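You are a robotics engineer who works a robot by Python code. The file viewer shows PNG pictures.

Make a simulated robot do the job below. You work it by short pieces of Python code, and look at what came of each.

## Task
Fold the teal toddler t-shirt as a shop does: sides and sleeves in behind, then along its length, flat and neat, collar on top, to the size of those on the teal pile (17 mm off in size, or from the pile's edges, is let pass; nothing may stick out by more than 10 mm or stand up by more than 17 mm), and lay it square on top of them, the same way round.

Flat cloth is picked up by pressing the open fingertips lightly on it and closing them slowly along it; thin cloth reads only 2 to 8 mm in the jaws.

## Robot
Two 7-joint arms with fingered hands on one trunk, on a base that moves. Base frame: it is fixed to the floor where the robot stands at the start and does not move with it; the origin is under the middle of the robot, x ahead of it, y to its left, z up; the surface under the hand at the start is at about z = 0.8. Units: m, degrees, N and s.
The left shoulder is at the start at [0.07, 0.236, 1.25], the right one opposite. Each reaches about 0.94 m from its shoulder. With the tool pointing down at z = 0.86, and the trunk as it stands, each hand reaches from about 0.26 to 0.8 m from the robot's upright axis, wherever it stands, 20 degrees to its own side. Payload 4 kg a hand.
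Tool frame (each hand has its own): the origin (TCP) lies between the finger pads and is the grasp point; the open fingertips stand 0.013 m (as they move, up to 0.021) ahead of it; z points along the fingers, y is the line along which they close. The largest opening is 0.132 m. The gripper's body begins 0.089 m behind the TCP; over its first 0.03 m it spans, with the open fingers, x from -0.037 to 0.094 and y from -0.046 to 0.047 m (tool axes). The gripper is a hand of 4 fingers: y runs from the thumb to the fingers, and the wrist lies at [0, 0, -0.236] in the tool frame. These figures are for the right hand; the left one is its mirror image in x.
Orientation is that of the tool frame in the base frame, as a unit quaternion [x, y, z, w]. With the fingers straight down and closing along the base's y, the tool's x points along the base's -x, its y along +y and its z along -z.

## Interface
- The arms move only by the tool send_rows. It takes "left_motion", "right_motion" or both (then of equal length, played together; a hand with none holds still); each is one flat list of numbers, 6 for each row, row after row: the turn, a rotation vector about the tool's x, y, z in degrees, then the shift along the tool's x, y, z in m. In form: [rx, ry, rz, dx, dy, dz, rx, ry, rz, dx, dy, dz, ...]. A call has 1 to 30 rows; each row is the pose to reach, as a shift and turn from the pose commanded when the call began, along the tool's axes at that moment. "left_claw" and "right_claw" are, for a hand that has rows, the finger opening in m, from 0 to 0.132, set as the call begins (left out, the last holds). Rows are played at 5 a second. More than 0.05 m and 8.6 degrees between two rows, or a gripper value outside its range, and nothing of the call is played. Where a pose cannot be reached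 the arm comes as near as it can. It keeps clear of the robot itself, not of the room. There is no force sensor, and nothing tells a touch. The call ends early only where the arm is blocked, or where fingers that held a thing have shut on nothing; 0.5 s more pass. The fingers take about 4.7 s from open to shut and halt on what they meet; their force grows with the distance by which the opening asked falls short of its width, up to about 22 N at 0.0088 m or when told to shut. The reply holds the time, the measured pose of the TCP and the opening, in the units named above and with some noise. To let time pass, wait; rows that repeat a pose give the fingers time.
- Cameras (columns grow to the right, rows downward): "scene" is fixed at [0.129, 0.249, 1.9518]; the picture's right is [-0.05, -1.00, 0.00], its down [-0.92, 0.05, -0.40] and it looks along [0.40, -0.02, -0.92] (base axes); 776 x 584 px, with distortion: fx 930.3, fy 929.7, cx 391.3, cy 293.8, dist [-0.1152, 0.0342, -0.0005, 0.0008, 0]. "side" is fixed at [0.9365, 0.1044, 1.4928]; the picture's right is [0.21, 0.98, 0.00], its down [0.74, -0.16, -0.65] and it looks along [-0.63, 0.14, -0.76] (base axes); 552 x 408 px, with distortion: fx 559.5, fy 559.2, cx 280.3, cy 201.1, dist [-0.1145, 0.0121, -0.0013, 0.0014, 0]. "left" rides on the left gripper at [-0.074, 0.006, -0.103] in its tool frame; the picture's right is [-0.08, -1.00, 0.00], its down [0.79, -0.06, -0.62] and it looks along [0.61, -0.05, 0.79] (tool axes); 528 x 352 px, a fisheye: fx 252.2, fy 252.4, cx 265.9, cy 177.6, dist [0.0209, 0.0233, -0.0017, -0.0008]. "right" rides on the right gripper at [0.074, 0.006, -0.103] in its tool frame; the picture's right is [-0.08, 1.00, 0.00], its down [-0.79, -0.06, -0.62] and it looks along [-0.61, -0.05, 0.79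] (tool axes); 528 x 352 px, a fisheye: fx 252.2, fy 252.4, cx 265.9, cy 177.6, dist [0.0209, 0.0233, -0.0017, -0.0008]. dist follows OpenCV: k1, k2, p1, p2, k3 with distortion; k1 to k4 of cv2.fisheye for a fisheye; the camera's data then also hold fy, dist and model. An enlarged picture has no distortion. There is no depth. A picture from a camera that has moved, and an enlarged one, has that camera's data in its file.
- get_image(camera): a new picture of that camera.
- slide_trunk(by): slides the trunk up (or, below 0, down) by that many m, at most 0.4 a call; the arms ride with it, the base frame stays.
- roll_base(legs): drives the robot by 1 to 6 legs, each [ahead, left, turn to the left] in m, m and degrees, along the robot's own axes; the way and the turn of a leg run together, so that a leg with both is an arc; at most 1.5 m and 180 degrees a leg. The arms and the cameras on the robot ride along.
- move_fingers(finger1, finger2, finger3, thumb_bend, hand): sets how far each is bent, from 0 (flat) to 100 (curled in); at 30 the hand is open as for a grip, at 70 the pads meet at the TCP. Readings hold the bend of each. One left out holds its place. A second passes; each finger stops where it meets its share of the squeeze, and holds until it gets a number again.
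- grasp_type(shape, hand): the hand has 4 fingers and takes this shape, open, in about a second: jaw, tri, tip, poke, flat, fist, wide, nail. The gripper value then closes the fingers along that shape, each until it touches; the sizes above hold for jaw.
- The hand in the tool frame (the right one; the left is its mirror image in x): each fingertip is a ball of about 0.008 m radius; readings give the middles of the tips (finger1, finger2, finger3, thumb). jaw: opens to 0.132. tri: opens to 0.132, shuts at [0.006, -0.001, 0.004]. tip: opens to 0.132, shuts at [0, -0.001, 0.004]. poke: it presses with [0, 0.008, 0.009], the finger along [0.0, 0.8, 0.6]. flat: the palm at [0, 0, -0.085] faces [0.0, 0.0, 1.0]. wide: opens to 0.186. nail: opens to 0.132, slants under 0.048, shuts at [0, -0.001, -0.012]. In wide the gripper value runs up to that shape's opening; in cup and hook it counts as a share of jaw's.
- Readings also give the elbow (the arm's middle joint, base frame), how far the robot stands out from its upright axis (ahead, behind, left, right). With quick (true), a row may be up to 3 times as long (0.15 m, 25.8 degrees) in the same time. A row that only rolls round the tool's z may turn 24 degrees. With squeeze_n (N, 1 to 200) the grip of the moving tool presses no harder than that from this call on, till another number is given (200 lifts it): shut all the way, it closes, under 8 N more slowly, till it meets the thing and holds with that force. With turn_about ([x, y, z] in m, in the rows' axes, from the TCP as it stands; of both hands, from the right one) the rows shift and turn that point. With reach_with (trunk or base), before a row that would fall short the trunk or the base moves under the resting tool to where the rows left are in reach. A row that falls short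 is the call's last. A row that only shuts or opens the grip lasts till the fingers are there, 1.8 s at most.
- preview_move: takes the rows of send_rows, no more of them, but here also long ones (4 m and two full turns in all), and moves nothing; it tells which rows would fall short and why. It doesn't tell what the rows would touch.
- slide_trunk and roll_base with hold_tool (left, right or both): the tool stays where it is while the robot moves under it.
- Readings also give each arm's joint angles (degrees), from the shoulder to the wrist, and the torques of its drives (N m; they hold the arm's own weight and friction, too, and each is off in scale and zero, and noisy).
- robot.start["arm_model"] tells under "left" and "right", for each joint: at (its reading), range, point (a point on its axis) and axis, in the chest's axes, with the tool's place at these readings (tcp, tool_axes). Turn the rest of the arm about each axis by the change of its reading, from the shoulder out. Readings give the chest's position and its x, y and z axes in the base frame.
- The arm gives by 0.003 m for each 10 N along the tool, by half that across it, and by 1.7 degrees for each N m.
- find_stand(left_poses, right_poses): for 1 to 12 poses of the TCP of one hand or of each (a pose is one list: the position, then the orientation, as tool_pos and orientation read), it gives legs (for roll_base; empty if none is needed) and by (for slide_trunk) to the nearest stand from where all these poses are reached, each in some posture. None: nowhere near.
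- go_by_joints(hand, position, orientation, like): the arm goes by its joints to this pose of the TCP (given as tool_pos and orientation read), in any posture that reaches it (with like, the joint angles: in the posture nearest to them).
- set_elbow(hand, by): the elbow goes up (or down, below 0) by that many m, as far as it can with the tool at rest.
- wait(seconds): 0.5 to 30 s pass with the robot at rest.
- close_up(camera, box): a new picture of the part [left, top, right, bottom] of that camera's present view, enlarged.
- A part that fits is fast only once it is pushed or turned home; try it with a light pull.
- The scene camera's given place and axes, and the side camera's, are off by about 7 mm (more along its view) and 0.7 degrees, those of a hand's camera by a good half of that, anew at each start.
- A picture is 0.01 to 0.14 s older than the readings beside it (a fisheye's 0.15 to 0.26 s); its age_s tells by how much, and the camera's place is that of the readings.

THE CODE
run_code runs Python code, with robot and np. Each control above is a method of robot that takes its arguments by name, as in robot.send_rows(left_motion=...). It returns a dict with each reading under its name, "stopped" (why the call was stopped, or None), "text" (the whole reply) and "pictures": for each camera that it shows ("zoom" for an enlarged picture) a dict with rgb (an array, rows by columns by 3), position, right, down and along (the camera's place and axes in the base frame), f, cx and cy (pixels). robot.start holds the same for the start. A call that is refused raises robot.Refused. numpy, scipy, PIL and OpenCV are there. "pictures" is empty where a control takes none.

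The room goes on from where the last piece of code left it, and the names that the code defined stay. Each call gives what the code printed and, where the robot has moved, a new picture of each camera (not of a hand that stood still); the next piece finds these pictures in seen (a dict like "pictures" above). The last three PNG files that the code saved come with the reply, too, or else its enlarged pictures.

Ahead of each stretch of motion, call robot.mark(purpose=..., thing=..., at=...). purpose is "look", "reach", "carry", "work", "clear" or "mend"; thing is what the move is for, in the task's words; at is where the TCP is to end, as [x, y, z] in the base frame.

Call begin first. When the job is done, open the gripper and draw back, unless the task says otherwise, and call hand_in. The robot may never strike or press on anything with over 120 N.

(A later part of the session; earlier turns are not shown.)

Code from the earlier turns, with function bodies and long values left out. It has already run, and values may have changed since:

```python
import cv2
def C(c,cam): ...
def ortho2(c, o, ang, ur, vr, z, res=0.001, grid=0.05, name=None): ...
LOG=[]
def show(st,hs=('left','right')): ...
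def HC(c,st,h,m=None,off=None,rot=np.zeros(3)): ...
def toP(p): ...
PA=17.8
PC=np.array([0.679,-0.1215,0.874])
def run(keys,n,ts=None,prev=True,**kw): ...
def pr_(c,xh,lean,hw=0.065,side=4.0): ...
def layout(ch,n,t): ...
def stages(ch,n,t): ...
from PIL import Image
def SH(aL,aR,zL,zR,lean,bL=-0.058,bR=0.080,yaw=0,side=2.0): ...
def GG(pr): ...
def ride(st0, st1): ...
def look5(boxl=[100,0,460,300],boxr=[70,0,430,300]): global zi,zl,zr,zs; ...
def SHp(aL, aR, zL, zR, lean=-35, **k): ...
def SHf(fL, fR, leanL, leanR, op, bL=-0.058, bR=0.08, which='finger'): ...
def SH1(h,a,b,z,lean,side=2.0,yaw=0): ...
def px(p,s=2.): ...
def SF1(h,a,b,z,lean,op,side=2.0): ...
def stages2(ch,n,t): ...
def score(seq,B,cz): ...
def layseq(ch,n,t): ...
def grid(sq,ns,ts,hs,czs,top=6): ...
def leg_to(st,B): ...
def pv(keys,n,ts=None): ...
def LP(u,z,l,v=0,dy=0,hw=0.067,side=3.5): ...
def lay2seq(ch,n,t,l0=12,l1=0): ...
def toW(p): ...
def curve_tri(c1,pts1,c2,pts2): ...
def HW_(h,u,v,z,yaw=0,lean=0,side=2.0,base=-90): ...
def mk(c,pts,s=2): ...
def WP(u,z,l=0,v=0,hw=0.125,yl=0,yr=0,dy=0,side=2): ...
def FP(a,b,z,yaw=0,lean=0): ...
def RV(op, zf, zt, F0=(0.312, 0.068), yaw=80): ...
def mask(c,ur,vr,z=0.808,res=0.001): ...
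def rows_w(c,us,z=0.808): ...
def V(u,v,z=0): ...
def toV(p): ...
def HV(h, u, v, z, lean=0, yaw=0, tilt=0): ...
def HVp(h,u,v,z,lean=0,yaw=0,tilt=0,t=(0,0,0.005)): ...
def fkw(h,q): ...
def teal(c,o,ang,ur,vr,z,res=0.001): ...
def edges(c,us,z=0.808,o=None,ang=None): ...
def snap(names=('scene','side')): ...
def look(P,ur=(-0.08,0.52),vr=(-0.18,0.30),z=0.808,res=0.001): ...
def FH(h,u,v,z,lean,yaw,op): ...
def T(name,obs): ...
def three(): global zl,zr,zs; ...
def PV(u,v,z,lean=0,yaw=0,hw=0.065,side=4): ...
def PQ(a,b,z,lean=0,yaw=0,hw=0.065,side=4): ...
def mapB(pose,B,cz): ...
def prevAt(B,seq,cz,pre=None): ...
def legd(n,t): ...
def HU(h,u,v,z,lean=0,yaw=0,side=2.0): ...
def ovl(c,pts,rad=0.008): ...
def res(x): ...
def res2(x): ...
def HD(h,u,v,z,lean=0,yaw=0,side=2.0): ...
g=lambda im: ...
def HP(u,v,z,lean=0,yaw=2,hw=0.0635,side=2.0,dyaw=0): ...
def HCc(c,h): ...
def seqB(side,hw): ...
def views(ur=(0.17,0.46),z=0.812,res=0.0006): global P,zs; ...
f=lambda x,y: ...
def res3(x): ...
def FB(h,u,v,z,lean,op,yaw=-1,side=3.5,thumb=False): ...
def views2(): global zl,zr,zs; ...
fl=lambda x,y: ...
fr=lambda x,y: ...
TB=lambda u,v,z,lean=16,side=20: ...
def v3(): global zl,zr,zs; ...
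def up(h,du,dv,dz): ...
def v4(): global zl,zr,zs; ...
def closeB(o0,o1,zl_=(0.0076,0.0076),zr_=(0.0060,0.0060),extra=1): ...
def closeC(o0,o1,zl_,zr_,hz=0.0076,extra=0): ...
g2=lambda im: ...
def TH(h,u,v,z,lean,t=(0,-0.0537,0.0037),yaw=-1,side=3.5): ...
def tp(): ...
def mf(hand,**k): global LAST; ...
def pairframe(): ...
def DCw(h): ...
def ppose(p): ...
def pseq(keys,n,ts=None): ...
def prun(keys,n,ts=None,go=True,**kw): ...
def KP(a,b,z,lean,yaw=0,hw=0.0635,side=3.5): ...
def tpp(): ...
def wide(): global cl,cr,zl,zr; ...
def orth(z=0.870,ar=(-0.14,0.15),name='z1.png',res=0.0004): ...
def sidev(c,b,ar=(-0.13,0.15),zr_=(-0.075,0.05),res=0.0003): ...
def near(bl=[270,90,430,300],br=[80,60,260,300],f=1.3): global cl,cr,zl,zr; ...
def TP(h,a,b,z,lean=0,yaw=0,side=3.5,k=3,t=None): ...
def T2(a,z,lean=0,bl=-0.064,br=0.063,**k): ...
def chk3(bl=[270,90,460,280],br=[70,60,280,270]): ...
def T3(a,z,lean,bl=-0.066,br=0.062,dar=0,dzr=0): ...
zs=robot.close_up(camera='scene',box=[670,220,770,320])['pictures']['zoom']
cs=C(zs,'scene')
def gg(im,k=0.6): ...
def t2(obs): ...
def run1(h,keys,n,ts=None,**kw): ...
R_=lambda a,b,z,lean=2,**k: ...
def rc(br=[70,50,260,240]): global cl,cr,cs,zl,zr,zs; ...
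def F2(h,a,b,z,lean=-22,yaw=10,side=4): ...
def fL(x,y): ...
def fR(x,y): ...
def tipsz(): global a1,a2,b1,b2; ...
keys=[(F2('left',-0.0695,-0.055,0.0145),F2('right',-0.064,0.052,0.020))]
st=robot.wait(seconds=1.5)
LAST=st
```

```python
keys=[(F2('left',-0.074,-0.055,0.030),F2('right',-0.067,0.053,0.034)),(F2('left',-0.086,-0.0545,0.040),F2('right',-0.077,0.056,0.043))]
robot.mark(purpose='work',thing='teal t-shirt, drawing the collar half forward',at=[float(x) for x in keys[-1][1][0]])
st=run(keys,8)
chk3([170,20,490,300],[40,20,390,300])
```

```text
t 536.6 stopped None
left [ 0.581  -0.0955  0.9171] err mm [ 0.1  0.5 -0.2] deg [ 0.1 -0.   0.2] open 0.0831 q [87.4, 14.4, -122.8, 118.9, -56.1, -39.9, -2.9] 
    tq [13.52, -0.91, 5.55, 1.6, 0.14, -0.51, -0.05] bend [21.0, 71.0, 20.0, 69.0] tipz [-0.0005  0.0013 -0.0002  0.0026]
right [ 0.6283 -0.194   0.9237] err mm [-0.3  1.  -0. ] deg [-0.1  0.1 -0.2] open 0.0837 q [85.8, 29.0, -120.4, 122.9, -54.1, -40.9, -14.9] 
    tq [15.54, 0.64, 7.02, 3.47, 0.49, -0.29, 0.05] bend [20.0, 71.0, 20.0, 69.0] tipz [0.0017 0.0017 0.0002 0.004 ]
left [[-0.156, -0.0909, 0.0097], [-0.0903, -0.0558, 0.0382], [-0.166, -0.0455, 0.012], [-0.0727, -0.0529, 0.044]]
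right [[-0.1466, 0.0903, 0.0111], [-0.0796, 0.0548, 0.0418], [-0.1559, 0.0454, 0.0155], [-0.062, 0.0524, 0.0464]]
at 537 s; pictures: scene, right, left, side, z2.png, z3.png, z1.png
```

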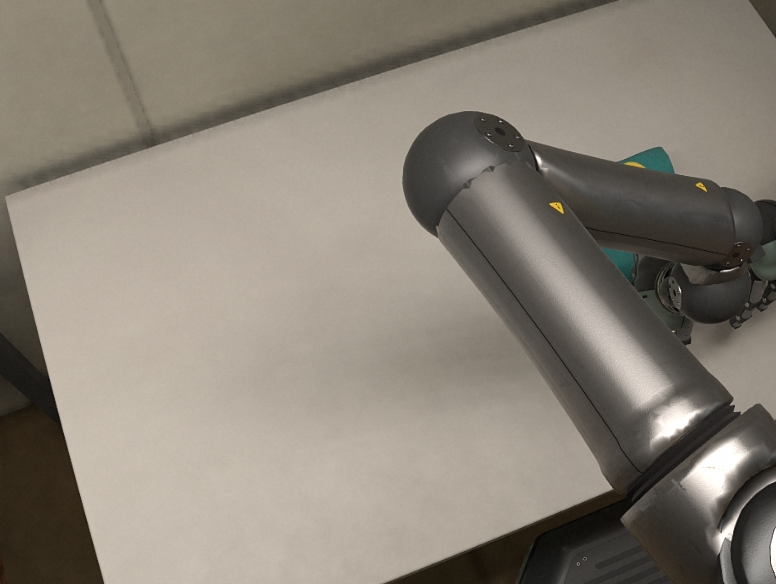

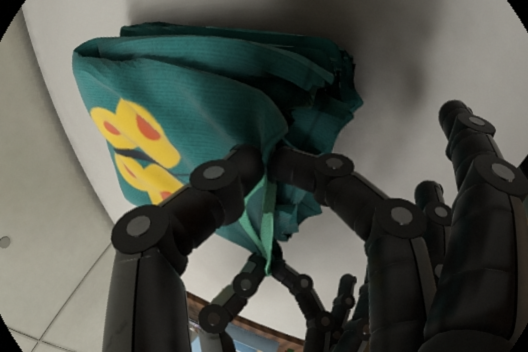

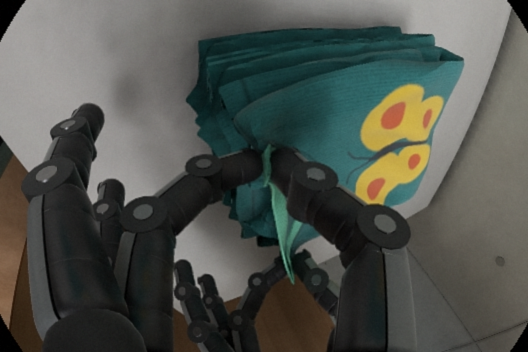

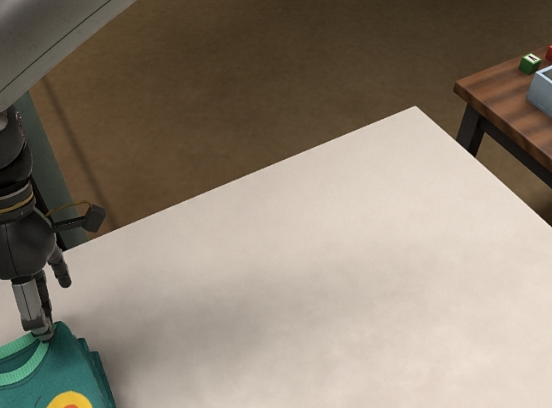

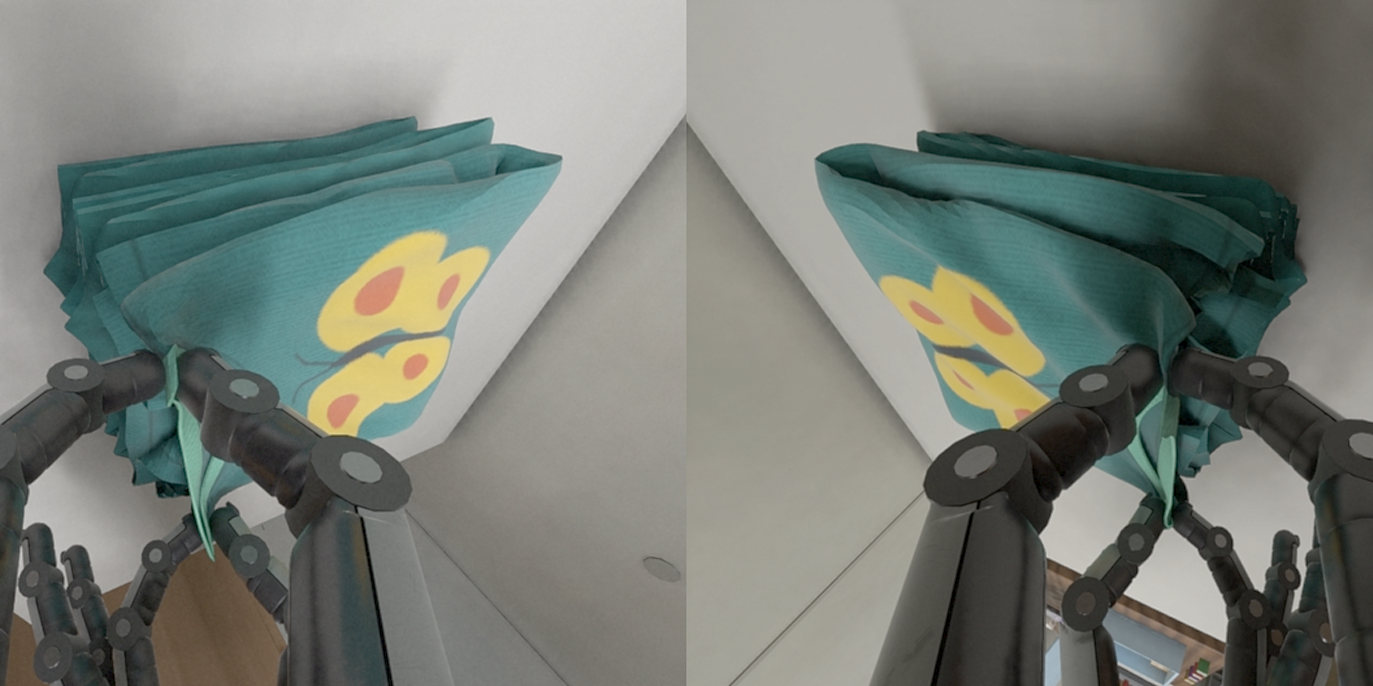

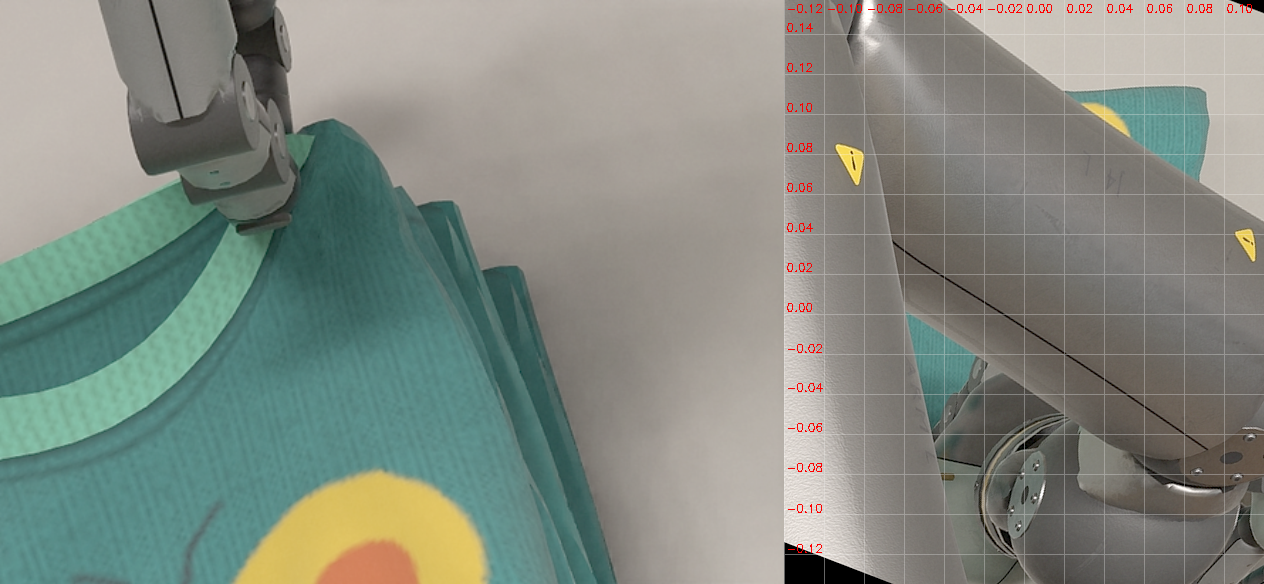

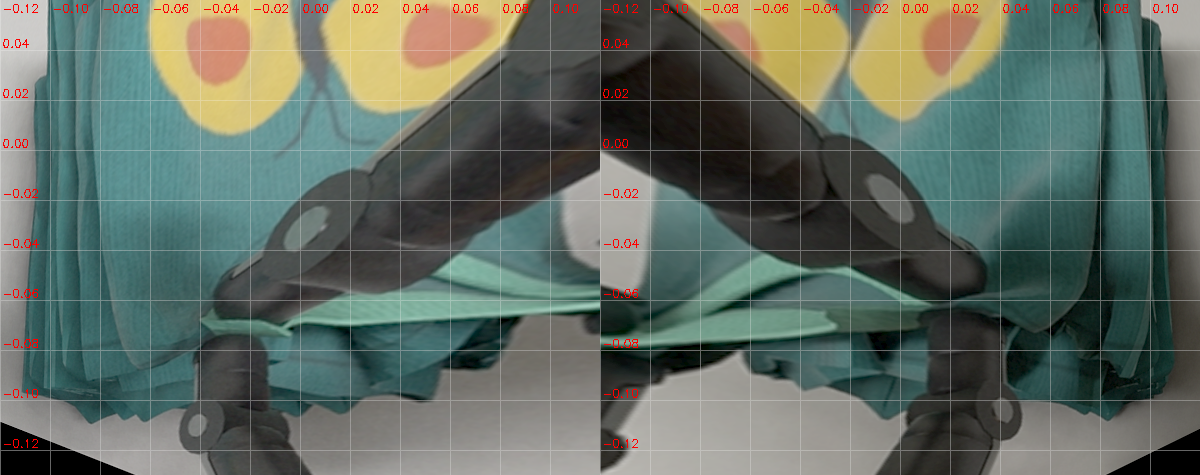

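```python
keys=[(F2('left',-0.094,-0.0545,0.032,-26),F2('right',-0.086,0.056,0.034,-26)),(F2('left',-0.098,-0.0545,0.016,-30),F2('right',-0.091,0.056,0.019,-30))]
robot.mark(purpose='work',thing='teal t-shirt, drawing the collar half forward',at=[float(x) for x in keys[-1][1][0]])
st=run(keys,7)
chk3([170,20,490,300],[40,20,390,300])
```

```text
t 538.7 stopped None
left [ 0.569  -0.0992  0.8937] err mm [-0.2  0.5  0.1] deg [-0.1  0.   0. ] open 0.0822 q [83.0, 11.9, -128.3, 119.8, -52.2, -54.9, -1.9] 
    tq [12.86, -0.04, 4.97, 2.77, 0.37, -0.51, -0.12] bend [21.0, 71.0, 20.0, 69.0] tipz [-0.0005  0.0025 -0.0002  0.0033]
right [ 0.6144 -0.1993  0.9003] err mm [-0.5  0.2  0.3] deg [-0.3  0.2 -0.1] open 0.0837 q [80.4, 29.5, -125.3, 124.6, -44.1, -56.8, -21.6] 
    tq [14.46, 0.89, 6.12, 4.45, 0.7, -0.33, -0.05] bend [20.0, 71.0, 20.0, 69.0] tipz [0.0017 0.0024 0.0002 0.004 ]
left [[-0.1633, -0.0902, -0.0241], [-0.1011, -0.0559, 0.0131], [-0.1738, -0.0449, -0.022], [-0.0861, -0.0526, 0.0211]]
right [[-0.1561, 0.0905, -0.0224], [-0.0946, 0.0568, 0.0164], [-0.166, 0.0456, -0.0183], [-0.0771, 0.0532, 0.0247]]
at 539 s; pictures: scene, right, left, side, z2.png, z3.png, z1.png
```

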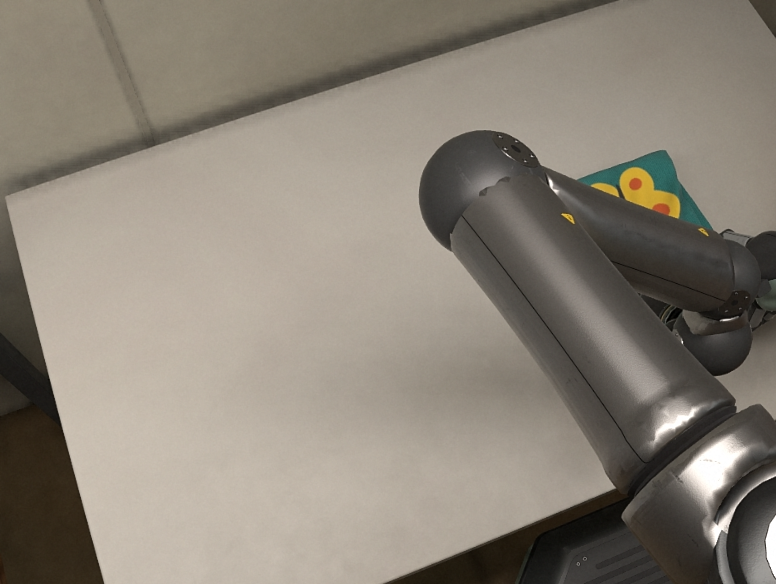

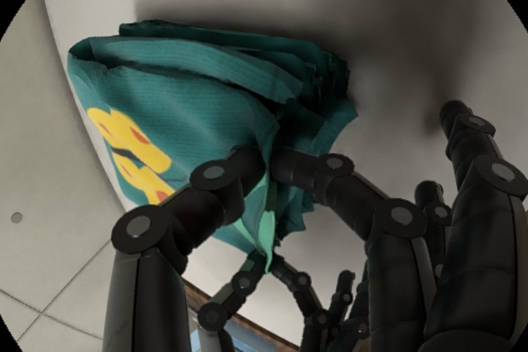

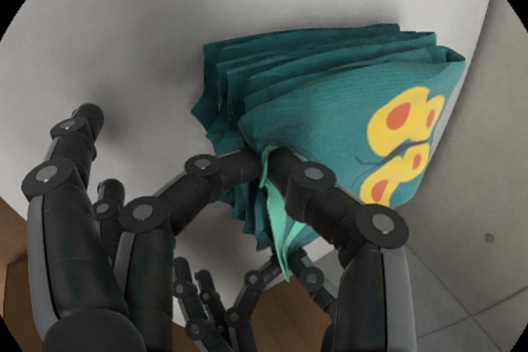

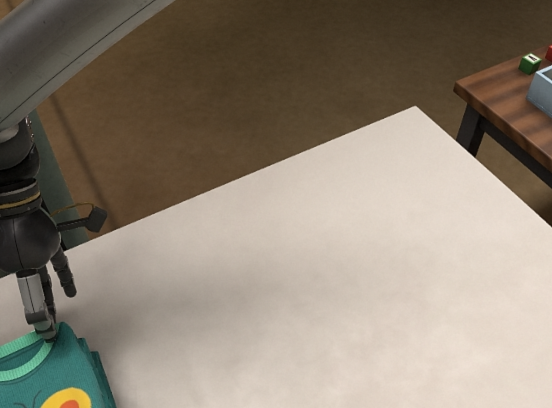

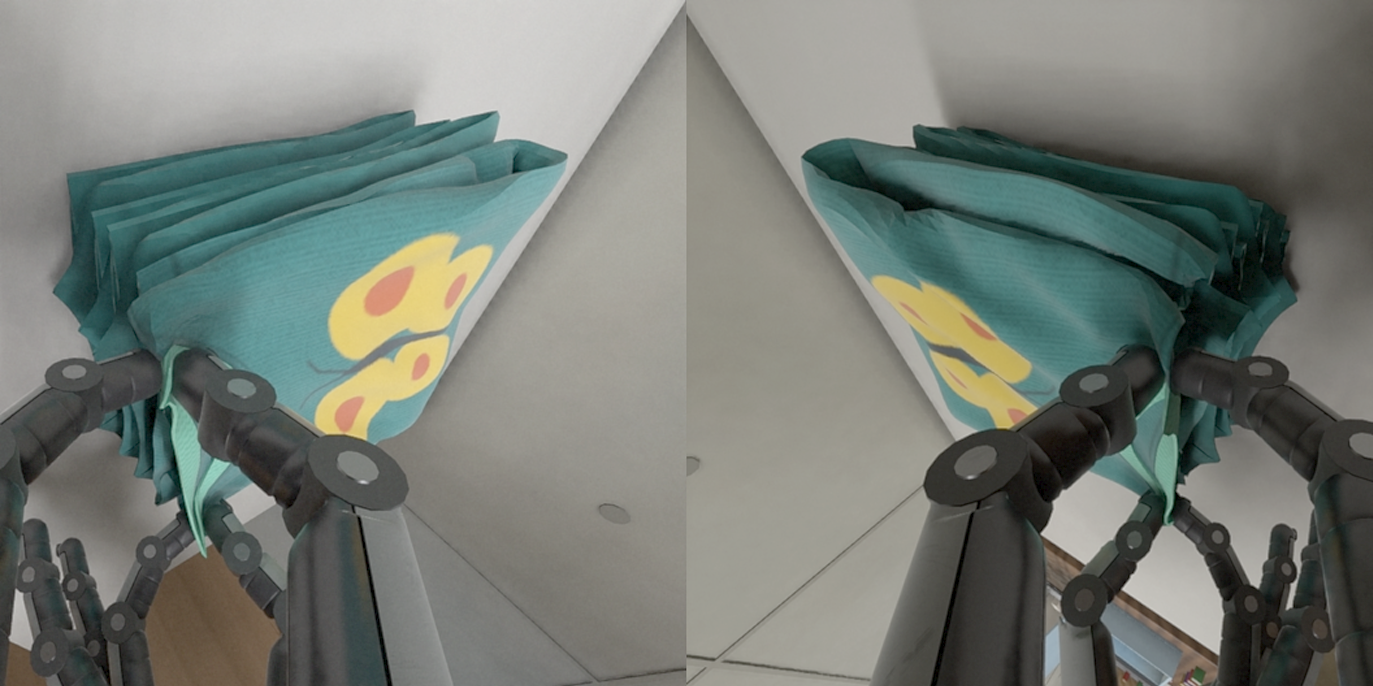

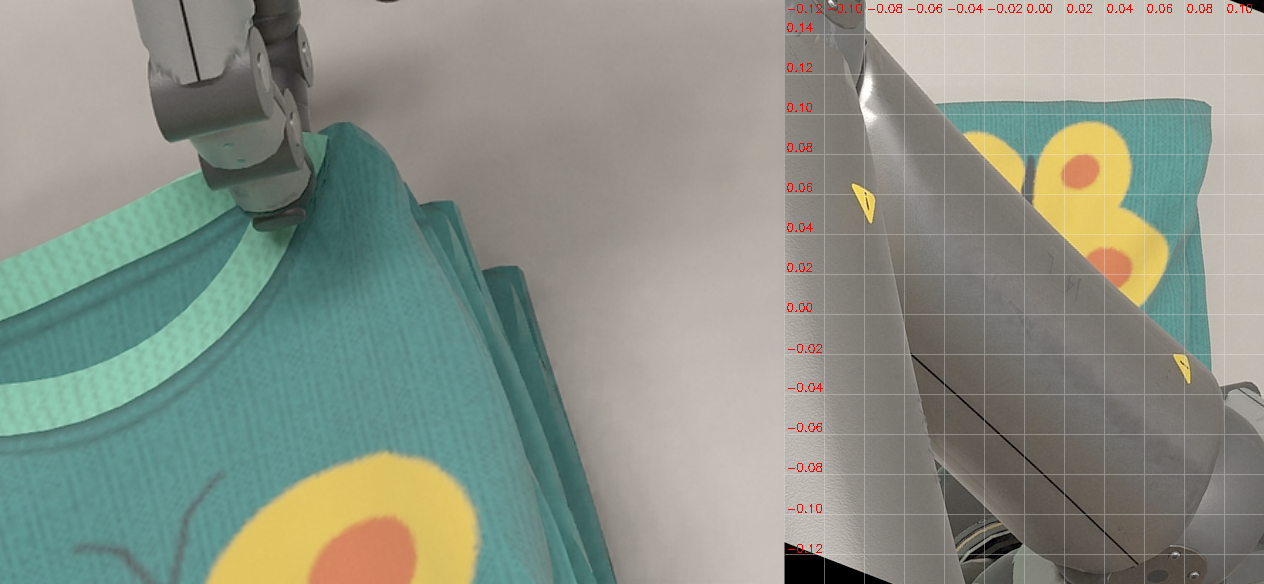

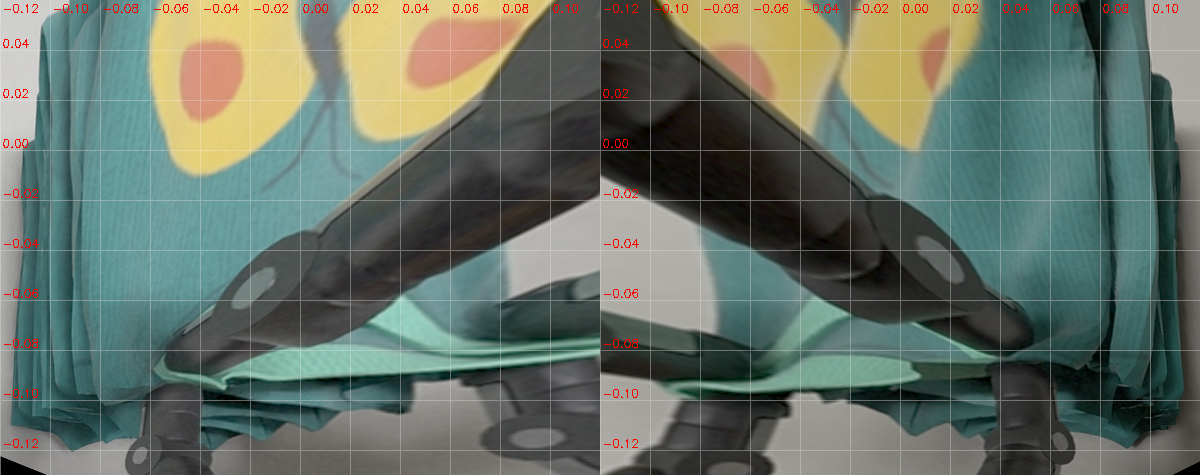

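```python
keys=[(F2('left',-0.118,-0.056,0.017,-27),F2('right',-0.113,0.057,0.020,-27)),(F2('left',-0.150,-0.064,0.040,-15,6),F2('right',-0.148,0.064,0.042,-15,6))]
robot.mark(purpose='clear',thing='teal t-shirt',at=[float(x) for x in keys[-1][1][0]])
mf('left',thumb_bend=48);mf('right',thumb_bend=48)
st=run(keys,10)
chk3([230,30,500,300],[30,20,310,300])
```

```text
t 543.6 stopped None
left [ 0.5171 -0.1054  0.917 ] err mm [-0.3  0.9  0. ] deg [ 0.2 -0.   0.2] open 0.1166 q [85.5, 12.7, -120.7, 124.7, -64.8, -36.9, 11.4] 
    tq [11.86, -1.05, 5.15, 2.04, 0.1, -0.44, -0.09] bend [21.0, 74.0, 20.0, 48.0] tipz [-0.0005  0.0001 -0.0002  0.0039]
right [ 0.5635 -0.2237  0.9232] err mm [-0.3  0.7  0.8] deg [0.2 0.1 0.2] open 0.1172 q [83.3, 27.7, -118.4, 129.9, -64.3, -39.7, 0.6] 
    tq [14.32, 0.95, 6.35, 3.8, 0.5, -0.18, -0.05] bend [20.0, 74.0, 20.0, 48.0] tipz [0.0017 0.0002 0.0002 0.0043]
left [[-0.2256, -0.0962, 0.0194], [-0.1488, -0.0649, 0.0418], [-0.2321, -0.0501, 0.0218], [-0.1035, -0.0593, 0.0502]]
right [[-0.2231, 0.0945, 0.02], [-0.1467, 0.0633, 0.0445], [-0.229, 0.049, 0.0248], [-0.1003, 0.0583, 0.0527]]
at 544 s; pictures: scene, right, left, side, z2.png, z3.png, z1.png
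```

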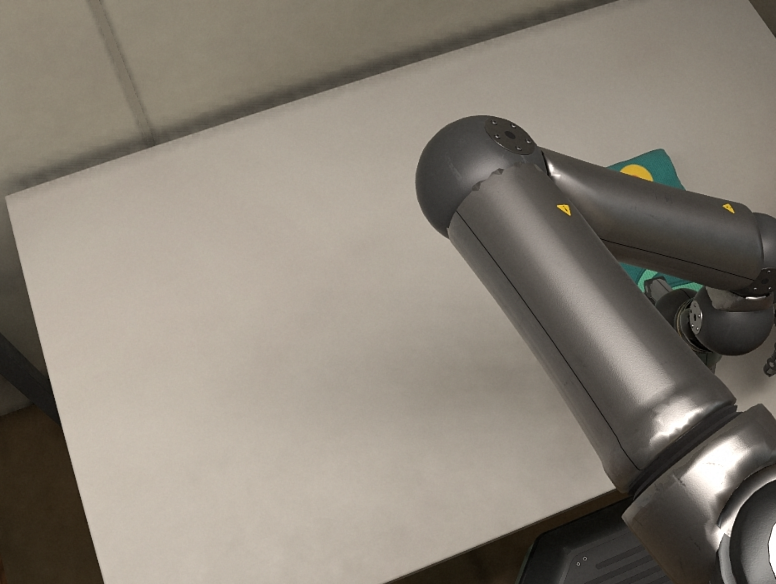

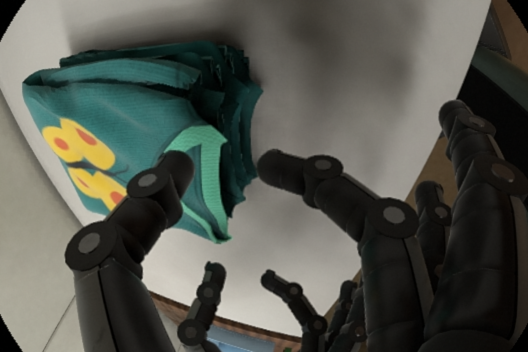

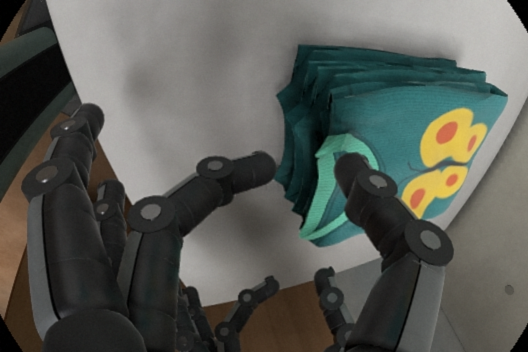

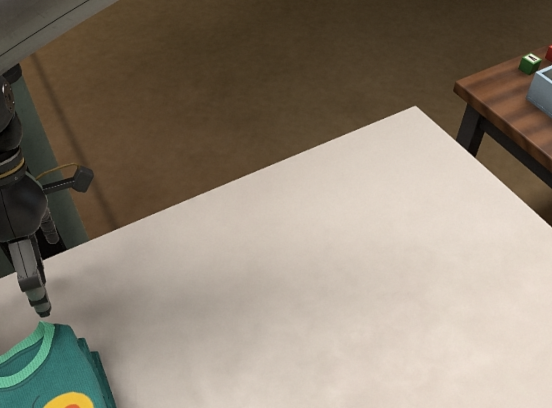

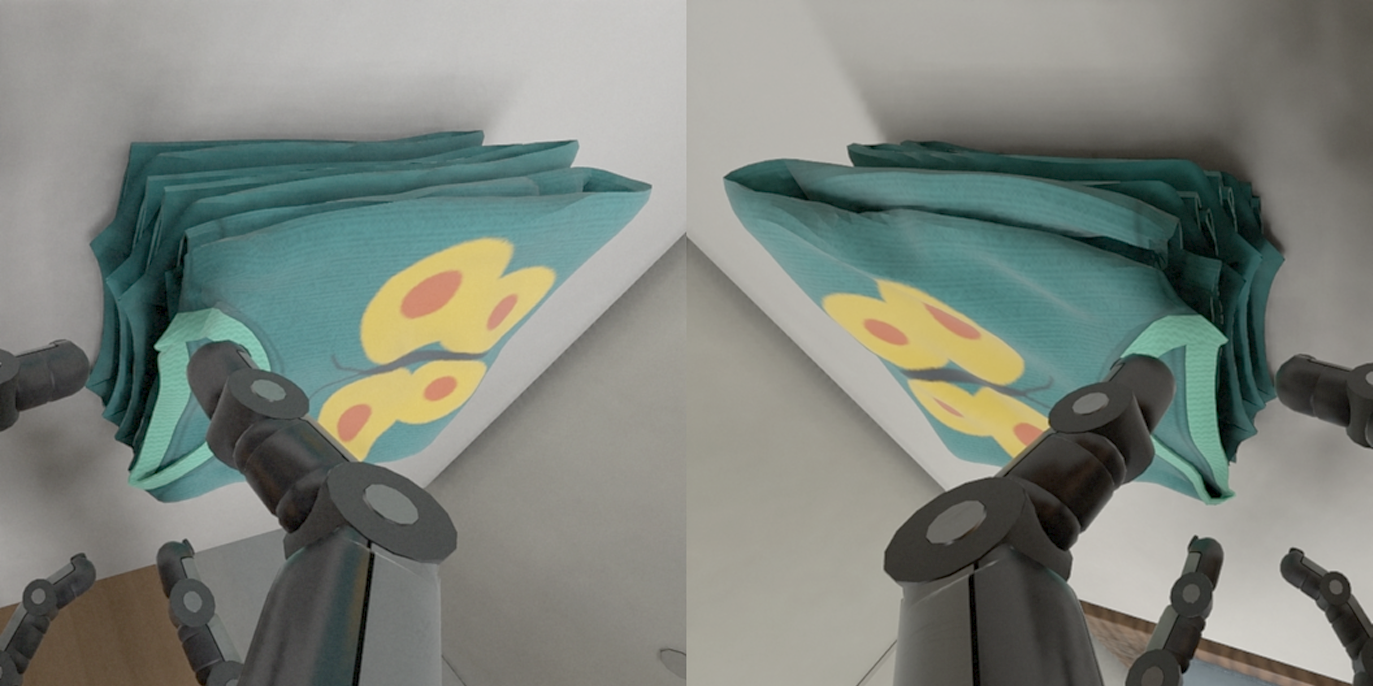

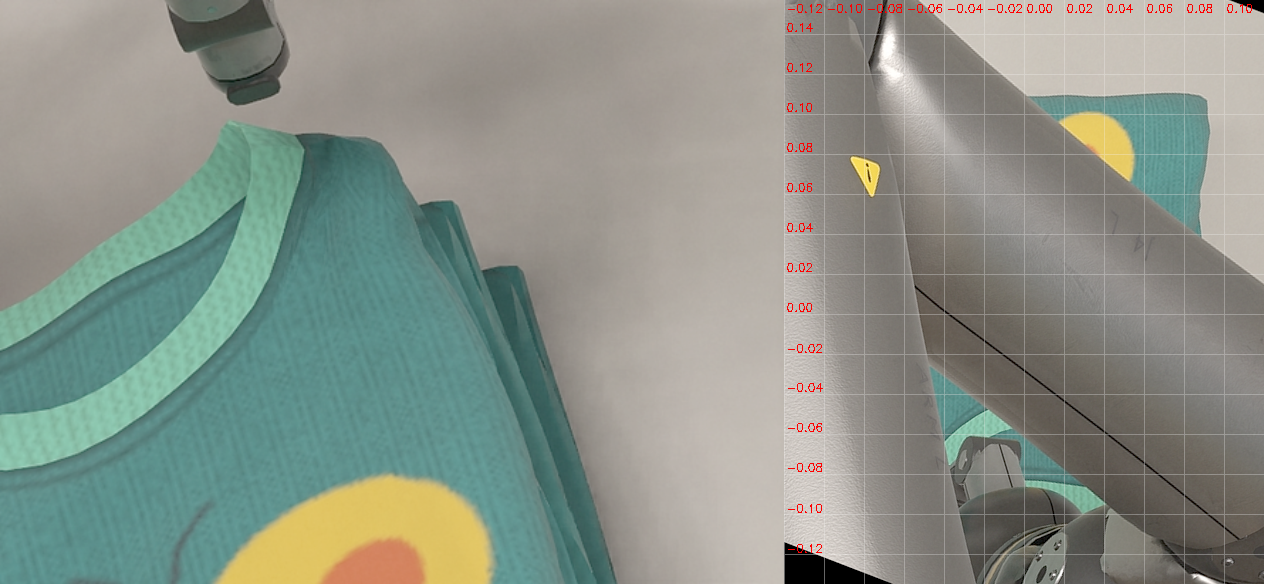

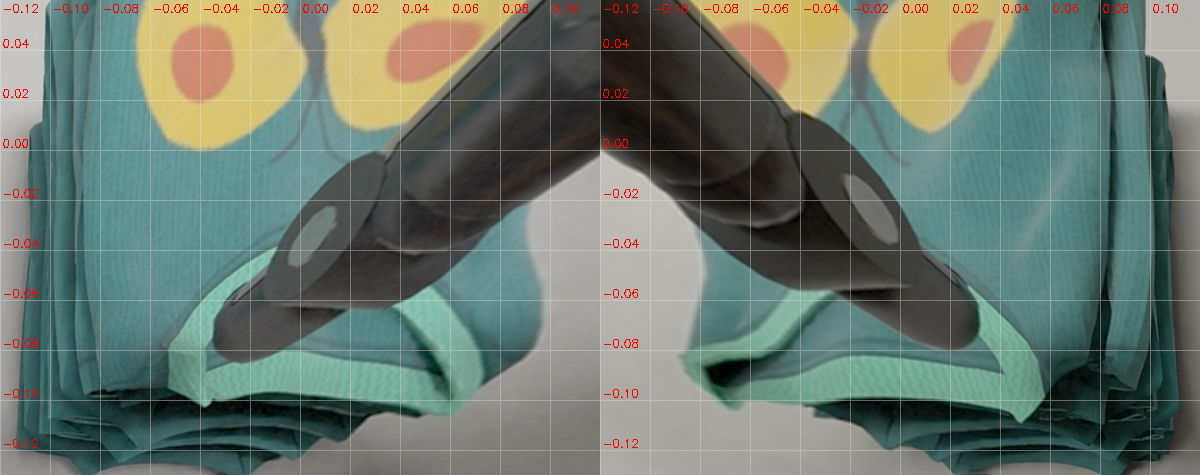

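```python
HL=robot.close_up(camera='left',box=[285,45,515,275])['pictures']['zoom'];cl=HC(HL,LAST,'left')
HR=robot.close_up(camera='right',box=[15,35,255,275])['pictures']['zoom'];cr=HC(HR,LAST,'right')
Image.fromarray(cv2.resize(gg(HL['rgb'],0.7),None,fx=2,fy=2,interpolation=cv2.INTER_CUBIC)).save('z1.png')
Image.fromarray(cv2.resize(gg(HR['rgb'],0.7),None,fx=2,fy=2,interpolation=cv2.INTER_CUBIC)).save('z2.png')
SAVE544=dict(cl=cl,cr=cr)
print(toP(cl['position']),toP(cr['position']))
```

```text
[-0.1672 -0.1449  0.1341] [-0.1643  0.1415  0.1337]
at 544 s; pictures: z1.png, z2.png
```

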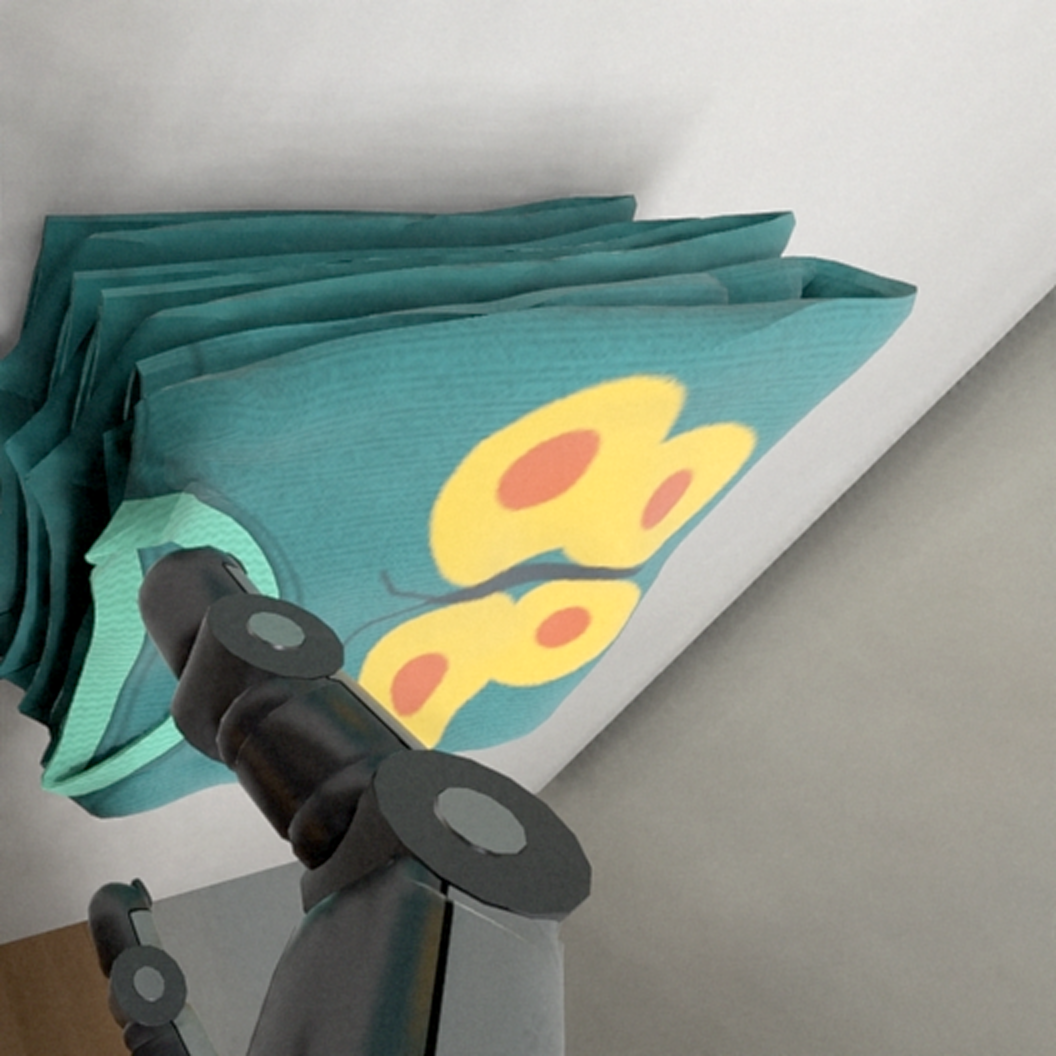

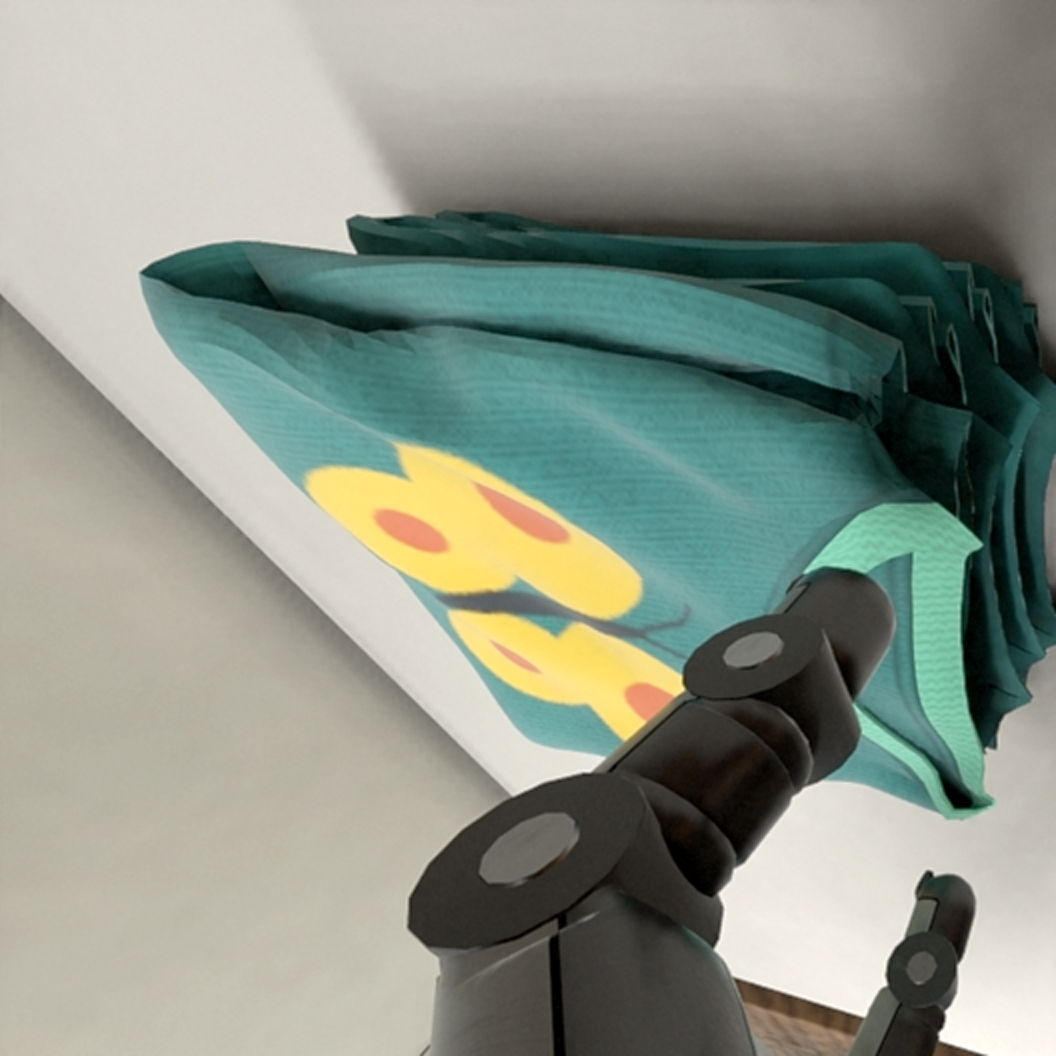

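```python
L_=lambda x,y:(cl,(x/2,y/2));Rr=lambda x,y:(cr,(x/2,y/2))
for n,o in [('upper L spot',[L_(548,469),Rr(655,705)]),('upper R spot',[L_(419,683),Rr(523,513)]),('lower L spot',[L_(667,499),Rr(515,657)]),('lower R spot',[L_(563,627),Rr(411,531)]),
 ('body tail',[L_(655,567),Rr(437,598)]),('head',[L_(440,600),Rr(640,633)]),('antenna R',[L_(345,640),Rr(688,606)]),('L tip',[L_(86,558),Rr(993,805)]),('R tip',[L_(43,786),Rr(982,545)]),
 ('L collar kink',[L_(187,494),Rr(948,818)]),('far L corner',[L_(915,289),Rr(525,741)]),('far R corner',[L_(540,728),Rr(141,274)]),('wing notch R',[L_(490,678),Rr(410,478)]),('wing notch L',[L_(662,441),Rr(585,703)])]:
    print(n,end=' ');t2(o)
Image.fromarray(np.vstack([sidev(cl,-0.088,ar=(-0.13,0.14),zr_=(-0.075,0.05)),sidev(cr,0.088,ar=(-0.13,0.14),zr_=(-0.075,0.05))])).save('z1.png')
```

```text
upper L spot [ 0.0237 -0.0459  0.0194] [array([0.7, 0.2]), array([ 0.5, -0.2])]
upper R spot [0.0254 0.0367 0.0211] [array([-0.8, -0.4]), array([-1.1,  0.3])]
lower L spot [ 0.0715 -0.0306  0.0234] [array([0.5, 0.2]), array([ 0.4, -0.2])]
lower R spot [0.0747 0.022  0.0223] [array([0.3, 0.2]), array([ 0.4, -0.2])]
body tail [ 0.0848 -0.0052  0.0256] [array([-1.8, -0.7]), array([-1.6,  0.7])]
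head [ 0.0096 -0.0054  0.0211] [array([-2.1, -0.8]), array([-1.8,  0.8])]
antenna R [-0.013   0.0091  0.0177] [array([-0.7, -0.3]), array([-0.7,  0.2])]
L tip [-0.109  -0.0485  0.0244] [array([-0.9, -0.1]), array([-0.6,  0.1])]
R tip [-0.1095  0.0512  0.0175] [array([-2.8, -0.4]), array([-3.9,  0.4])]
L collar kink [-0.0904 -0.0632  0.026 ] [array([-4.3, -0.7]), array([-2.4,  0.7])]
far L corner [ 0.0992 -0.0848  0.0252] [array([7.1, 1.4]), array([ 3.2, -1.8])]
far R corner [0.1095 0.0886 0.0204] [array([-3.9, -2.1]), array([-8.4,  1.4])]
wing notch R [0.0579 0.0428 0.0222] [array([-0.2, -0.1]), array([-0.2,  0.1])]
wing notch L [ 0.054  -0.0508  0.0224] [array([1.6, 0.5]), array([ 1. , -0.5])]
at 544 s; pictures: z1.png
```

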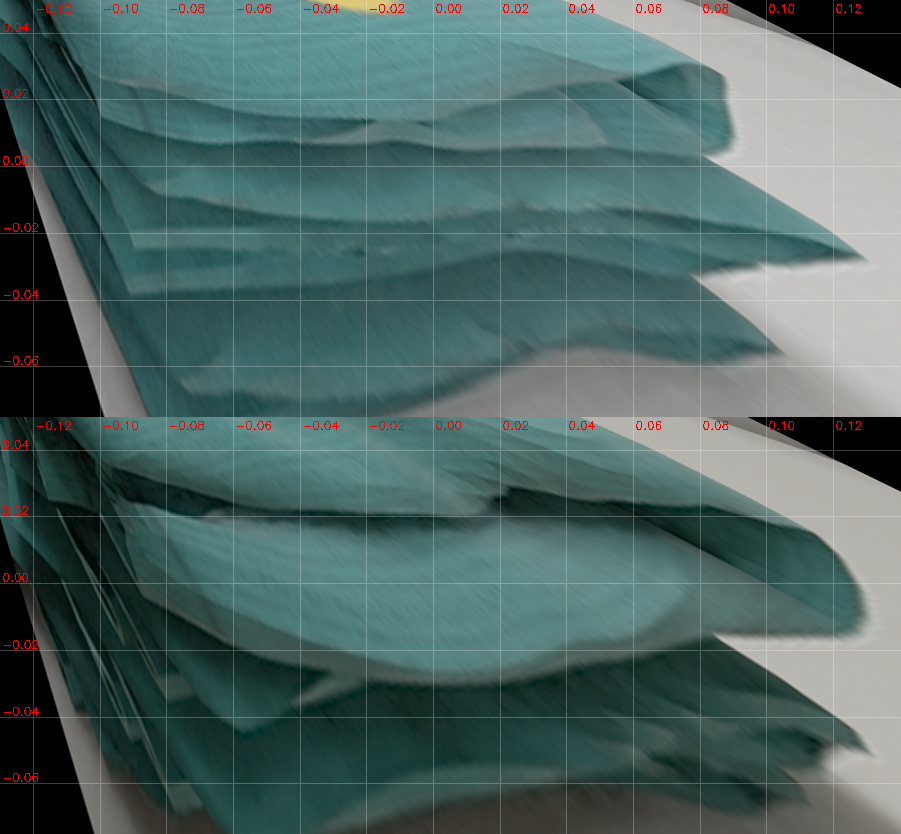

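```python
tgt=TP('left',-0.10,-0.38,0.15,-5,yaw=20,side=0,t=(0,0,0))
mid=TP('left',-0.145,-0.16,0.10,-10,yaw=0,side=3,t=(0,0,0))
robot.mark(purpose='clear',thing='teal t-shirt',at=[float(x) for x in tgt[0]])
st=run1('left',[mid,tgt],14,lc=0.132)
def top(z=0.012):
    global zs,cs
    zs=robot.close_up(camera='scene',box=[520,130,760,350])['pictures']['zoom'];cs=C(zs,'scene')
    Image.fromarray(g(ortho2(cs,PC,PA,(-0.14,0.14),(-0.13,0.13),0.874+z,0.0003,0.02))).save('z1.png')
    Image.fromarray(cv2.resize(gg(zs['rgb'],0.8),None,fx=1.4,fy=1.4,interpolation=cv2.INTER_CUBIC)).save('z2.png')
top()
```

```text
t 547.5 stopped None
left [0.4647 0.2107 1.0239] err mm [-1.2  1.4 -0.9] deg [-0.2 -0.1  0. ] open 0.1321 q [111.0, 70.2, -124.5, 128.2, -72.6, -8.3, -15.4] 
    tq [8.33, -5.72, 5.99, 0.05, 0.18, -0.19, -0.03] bend [30.0, 30.0, 30.0, 28.0] tipz [0.0051 0.0048 0.0048 0.0044]
right [ 0.5631 -0.2224  0.9233] err mm [-0.7  2.   0.9] deg [0.1 0.1 0.2] open 0.1172 q [83.1, 27.7, -118.5, 129.7, -64.1, -39.8, 0.3] 
    tq [14.64, 0.9, 6.43, 4.08, 0.46, -0.13, -0.02] bend [20.0, 74.0, 20.0, 48.0] tipz [0.0017 0.0002 0.0002 0.0043]
at 548 s; pictures: scene, left, side, z1.png, z2.png
```

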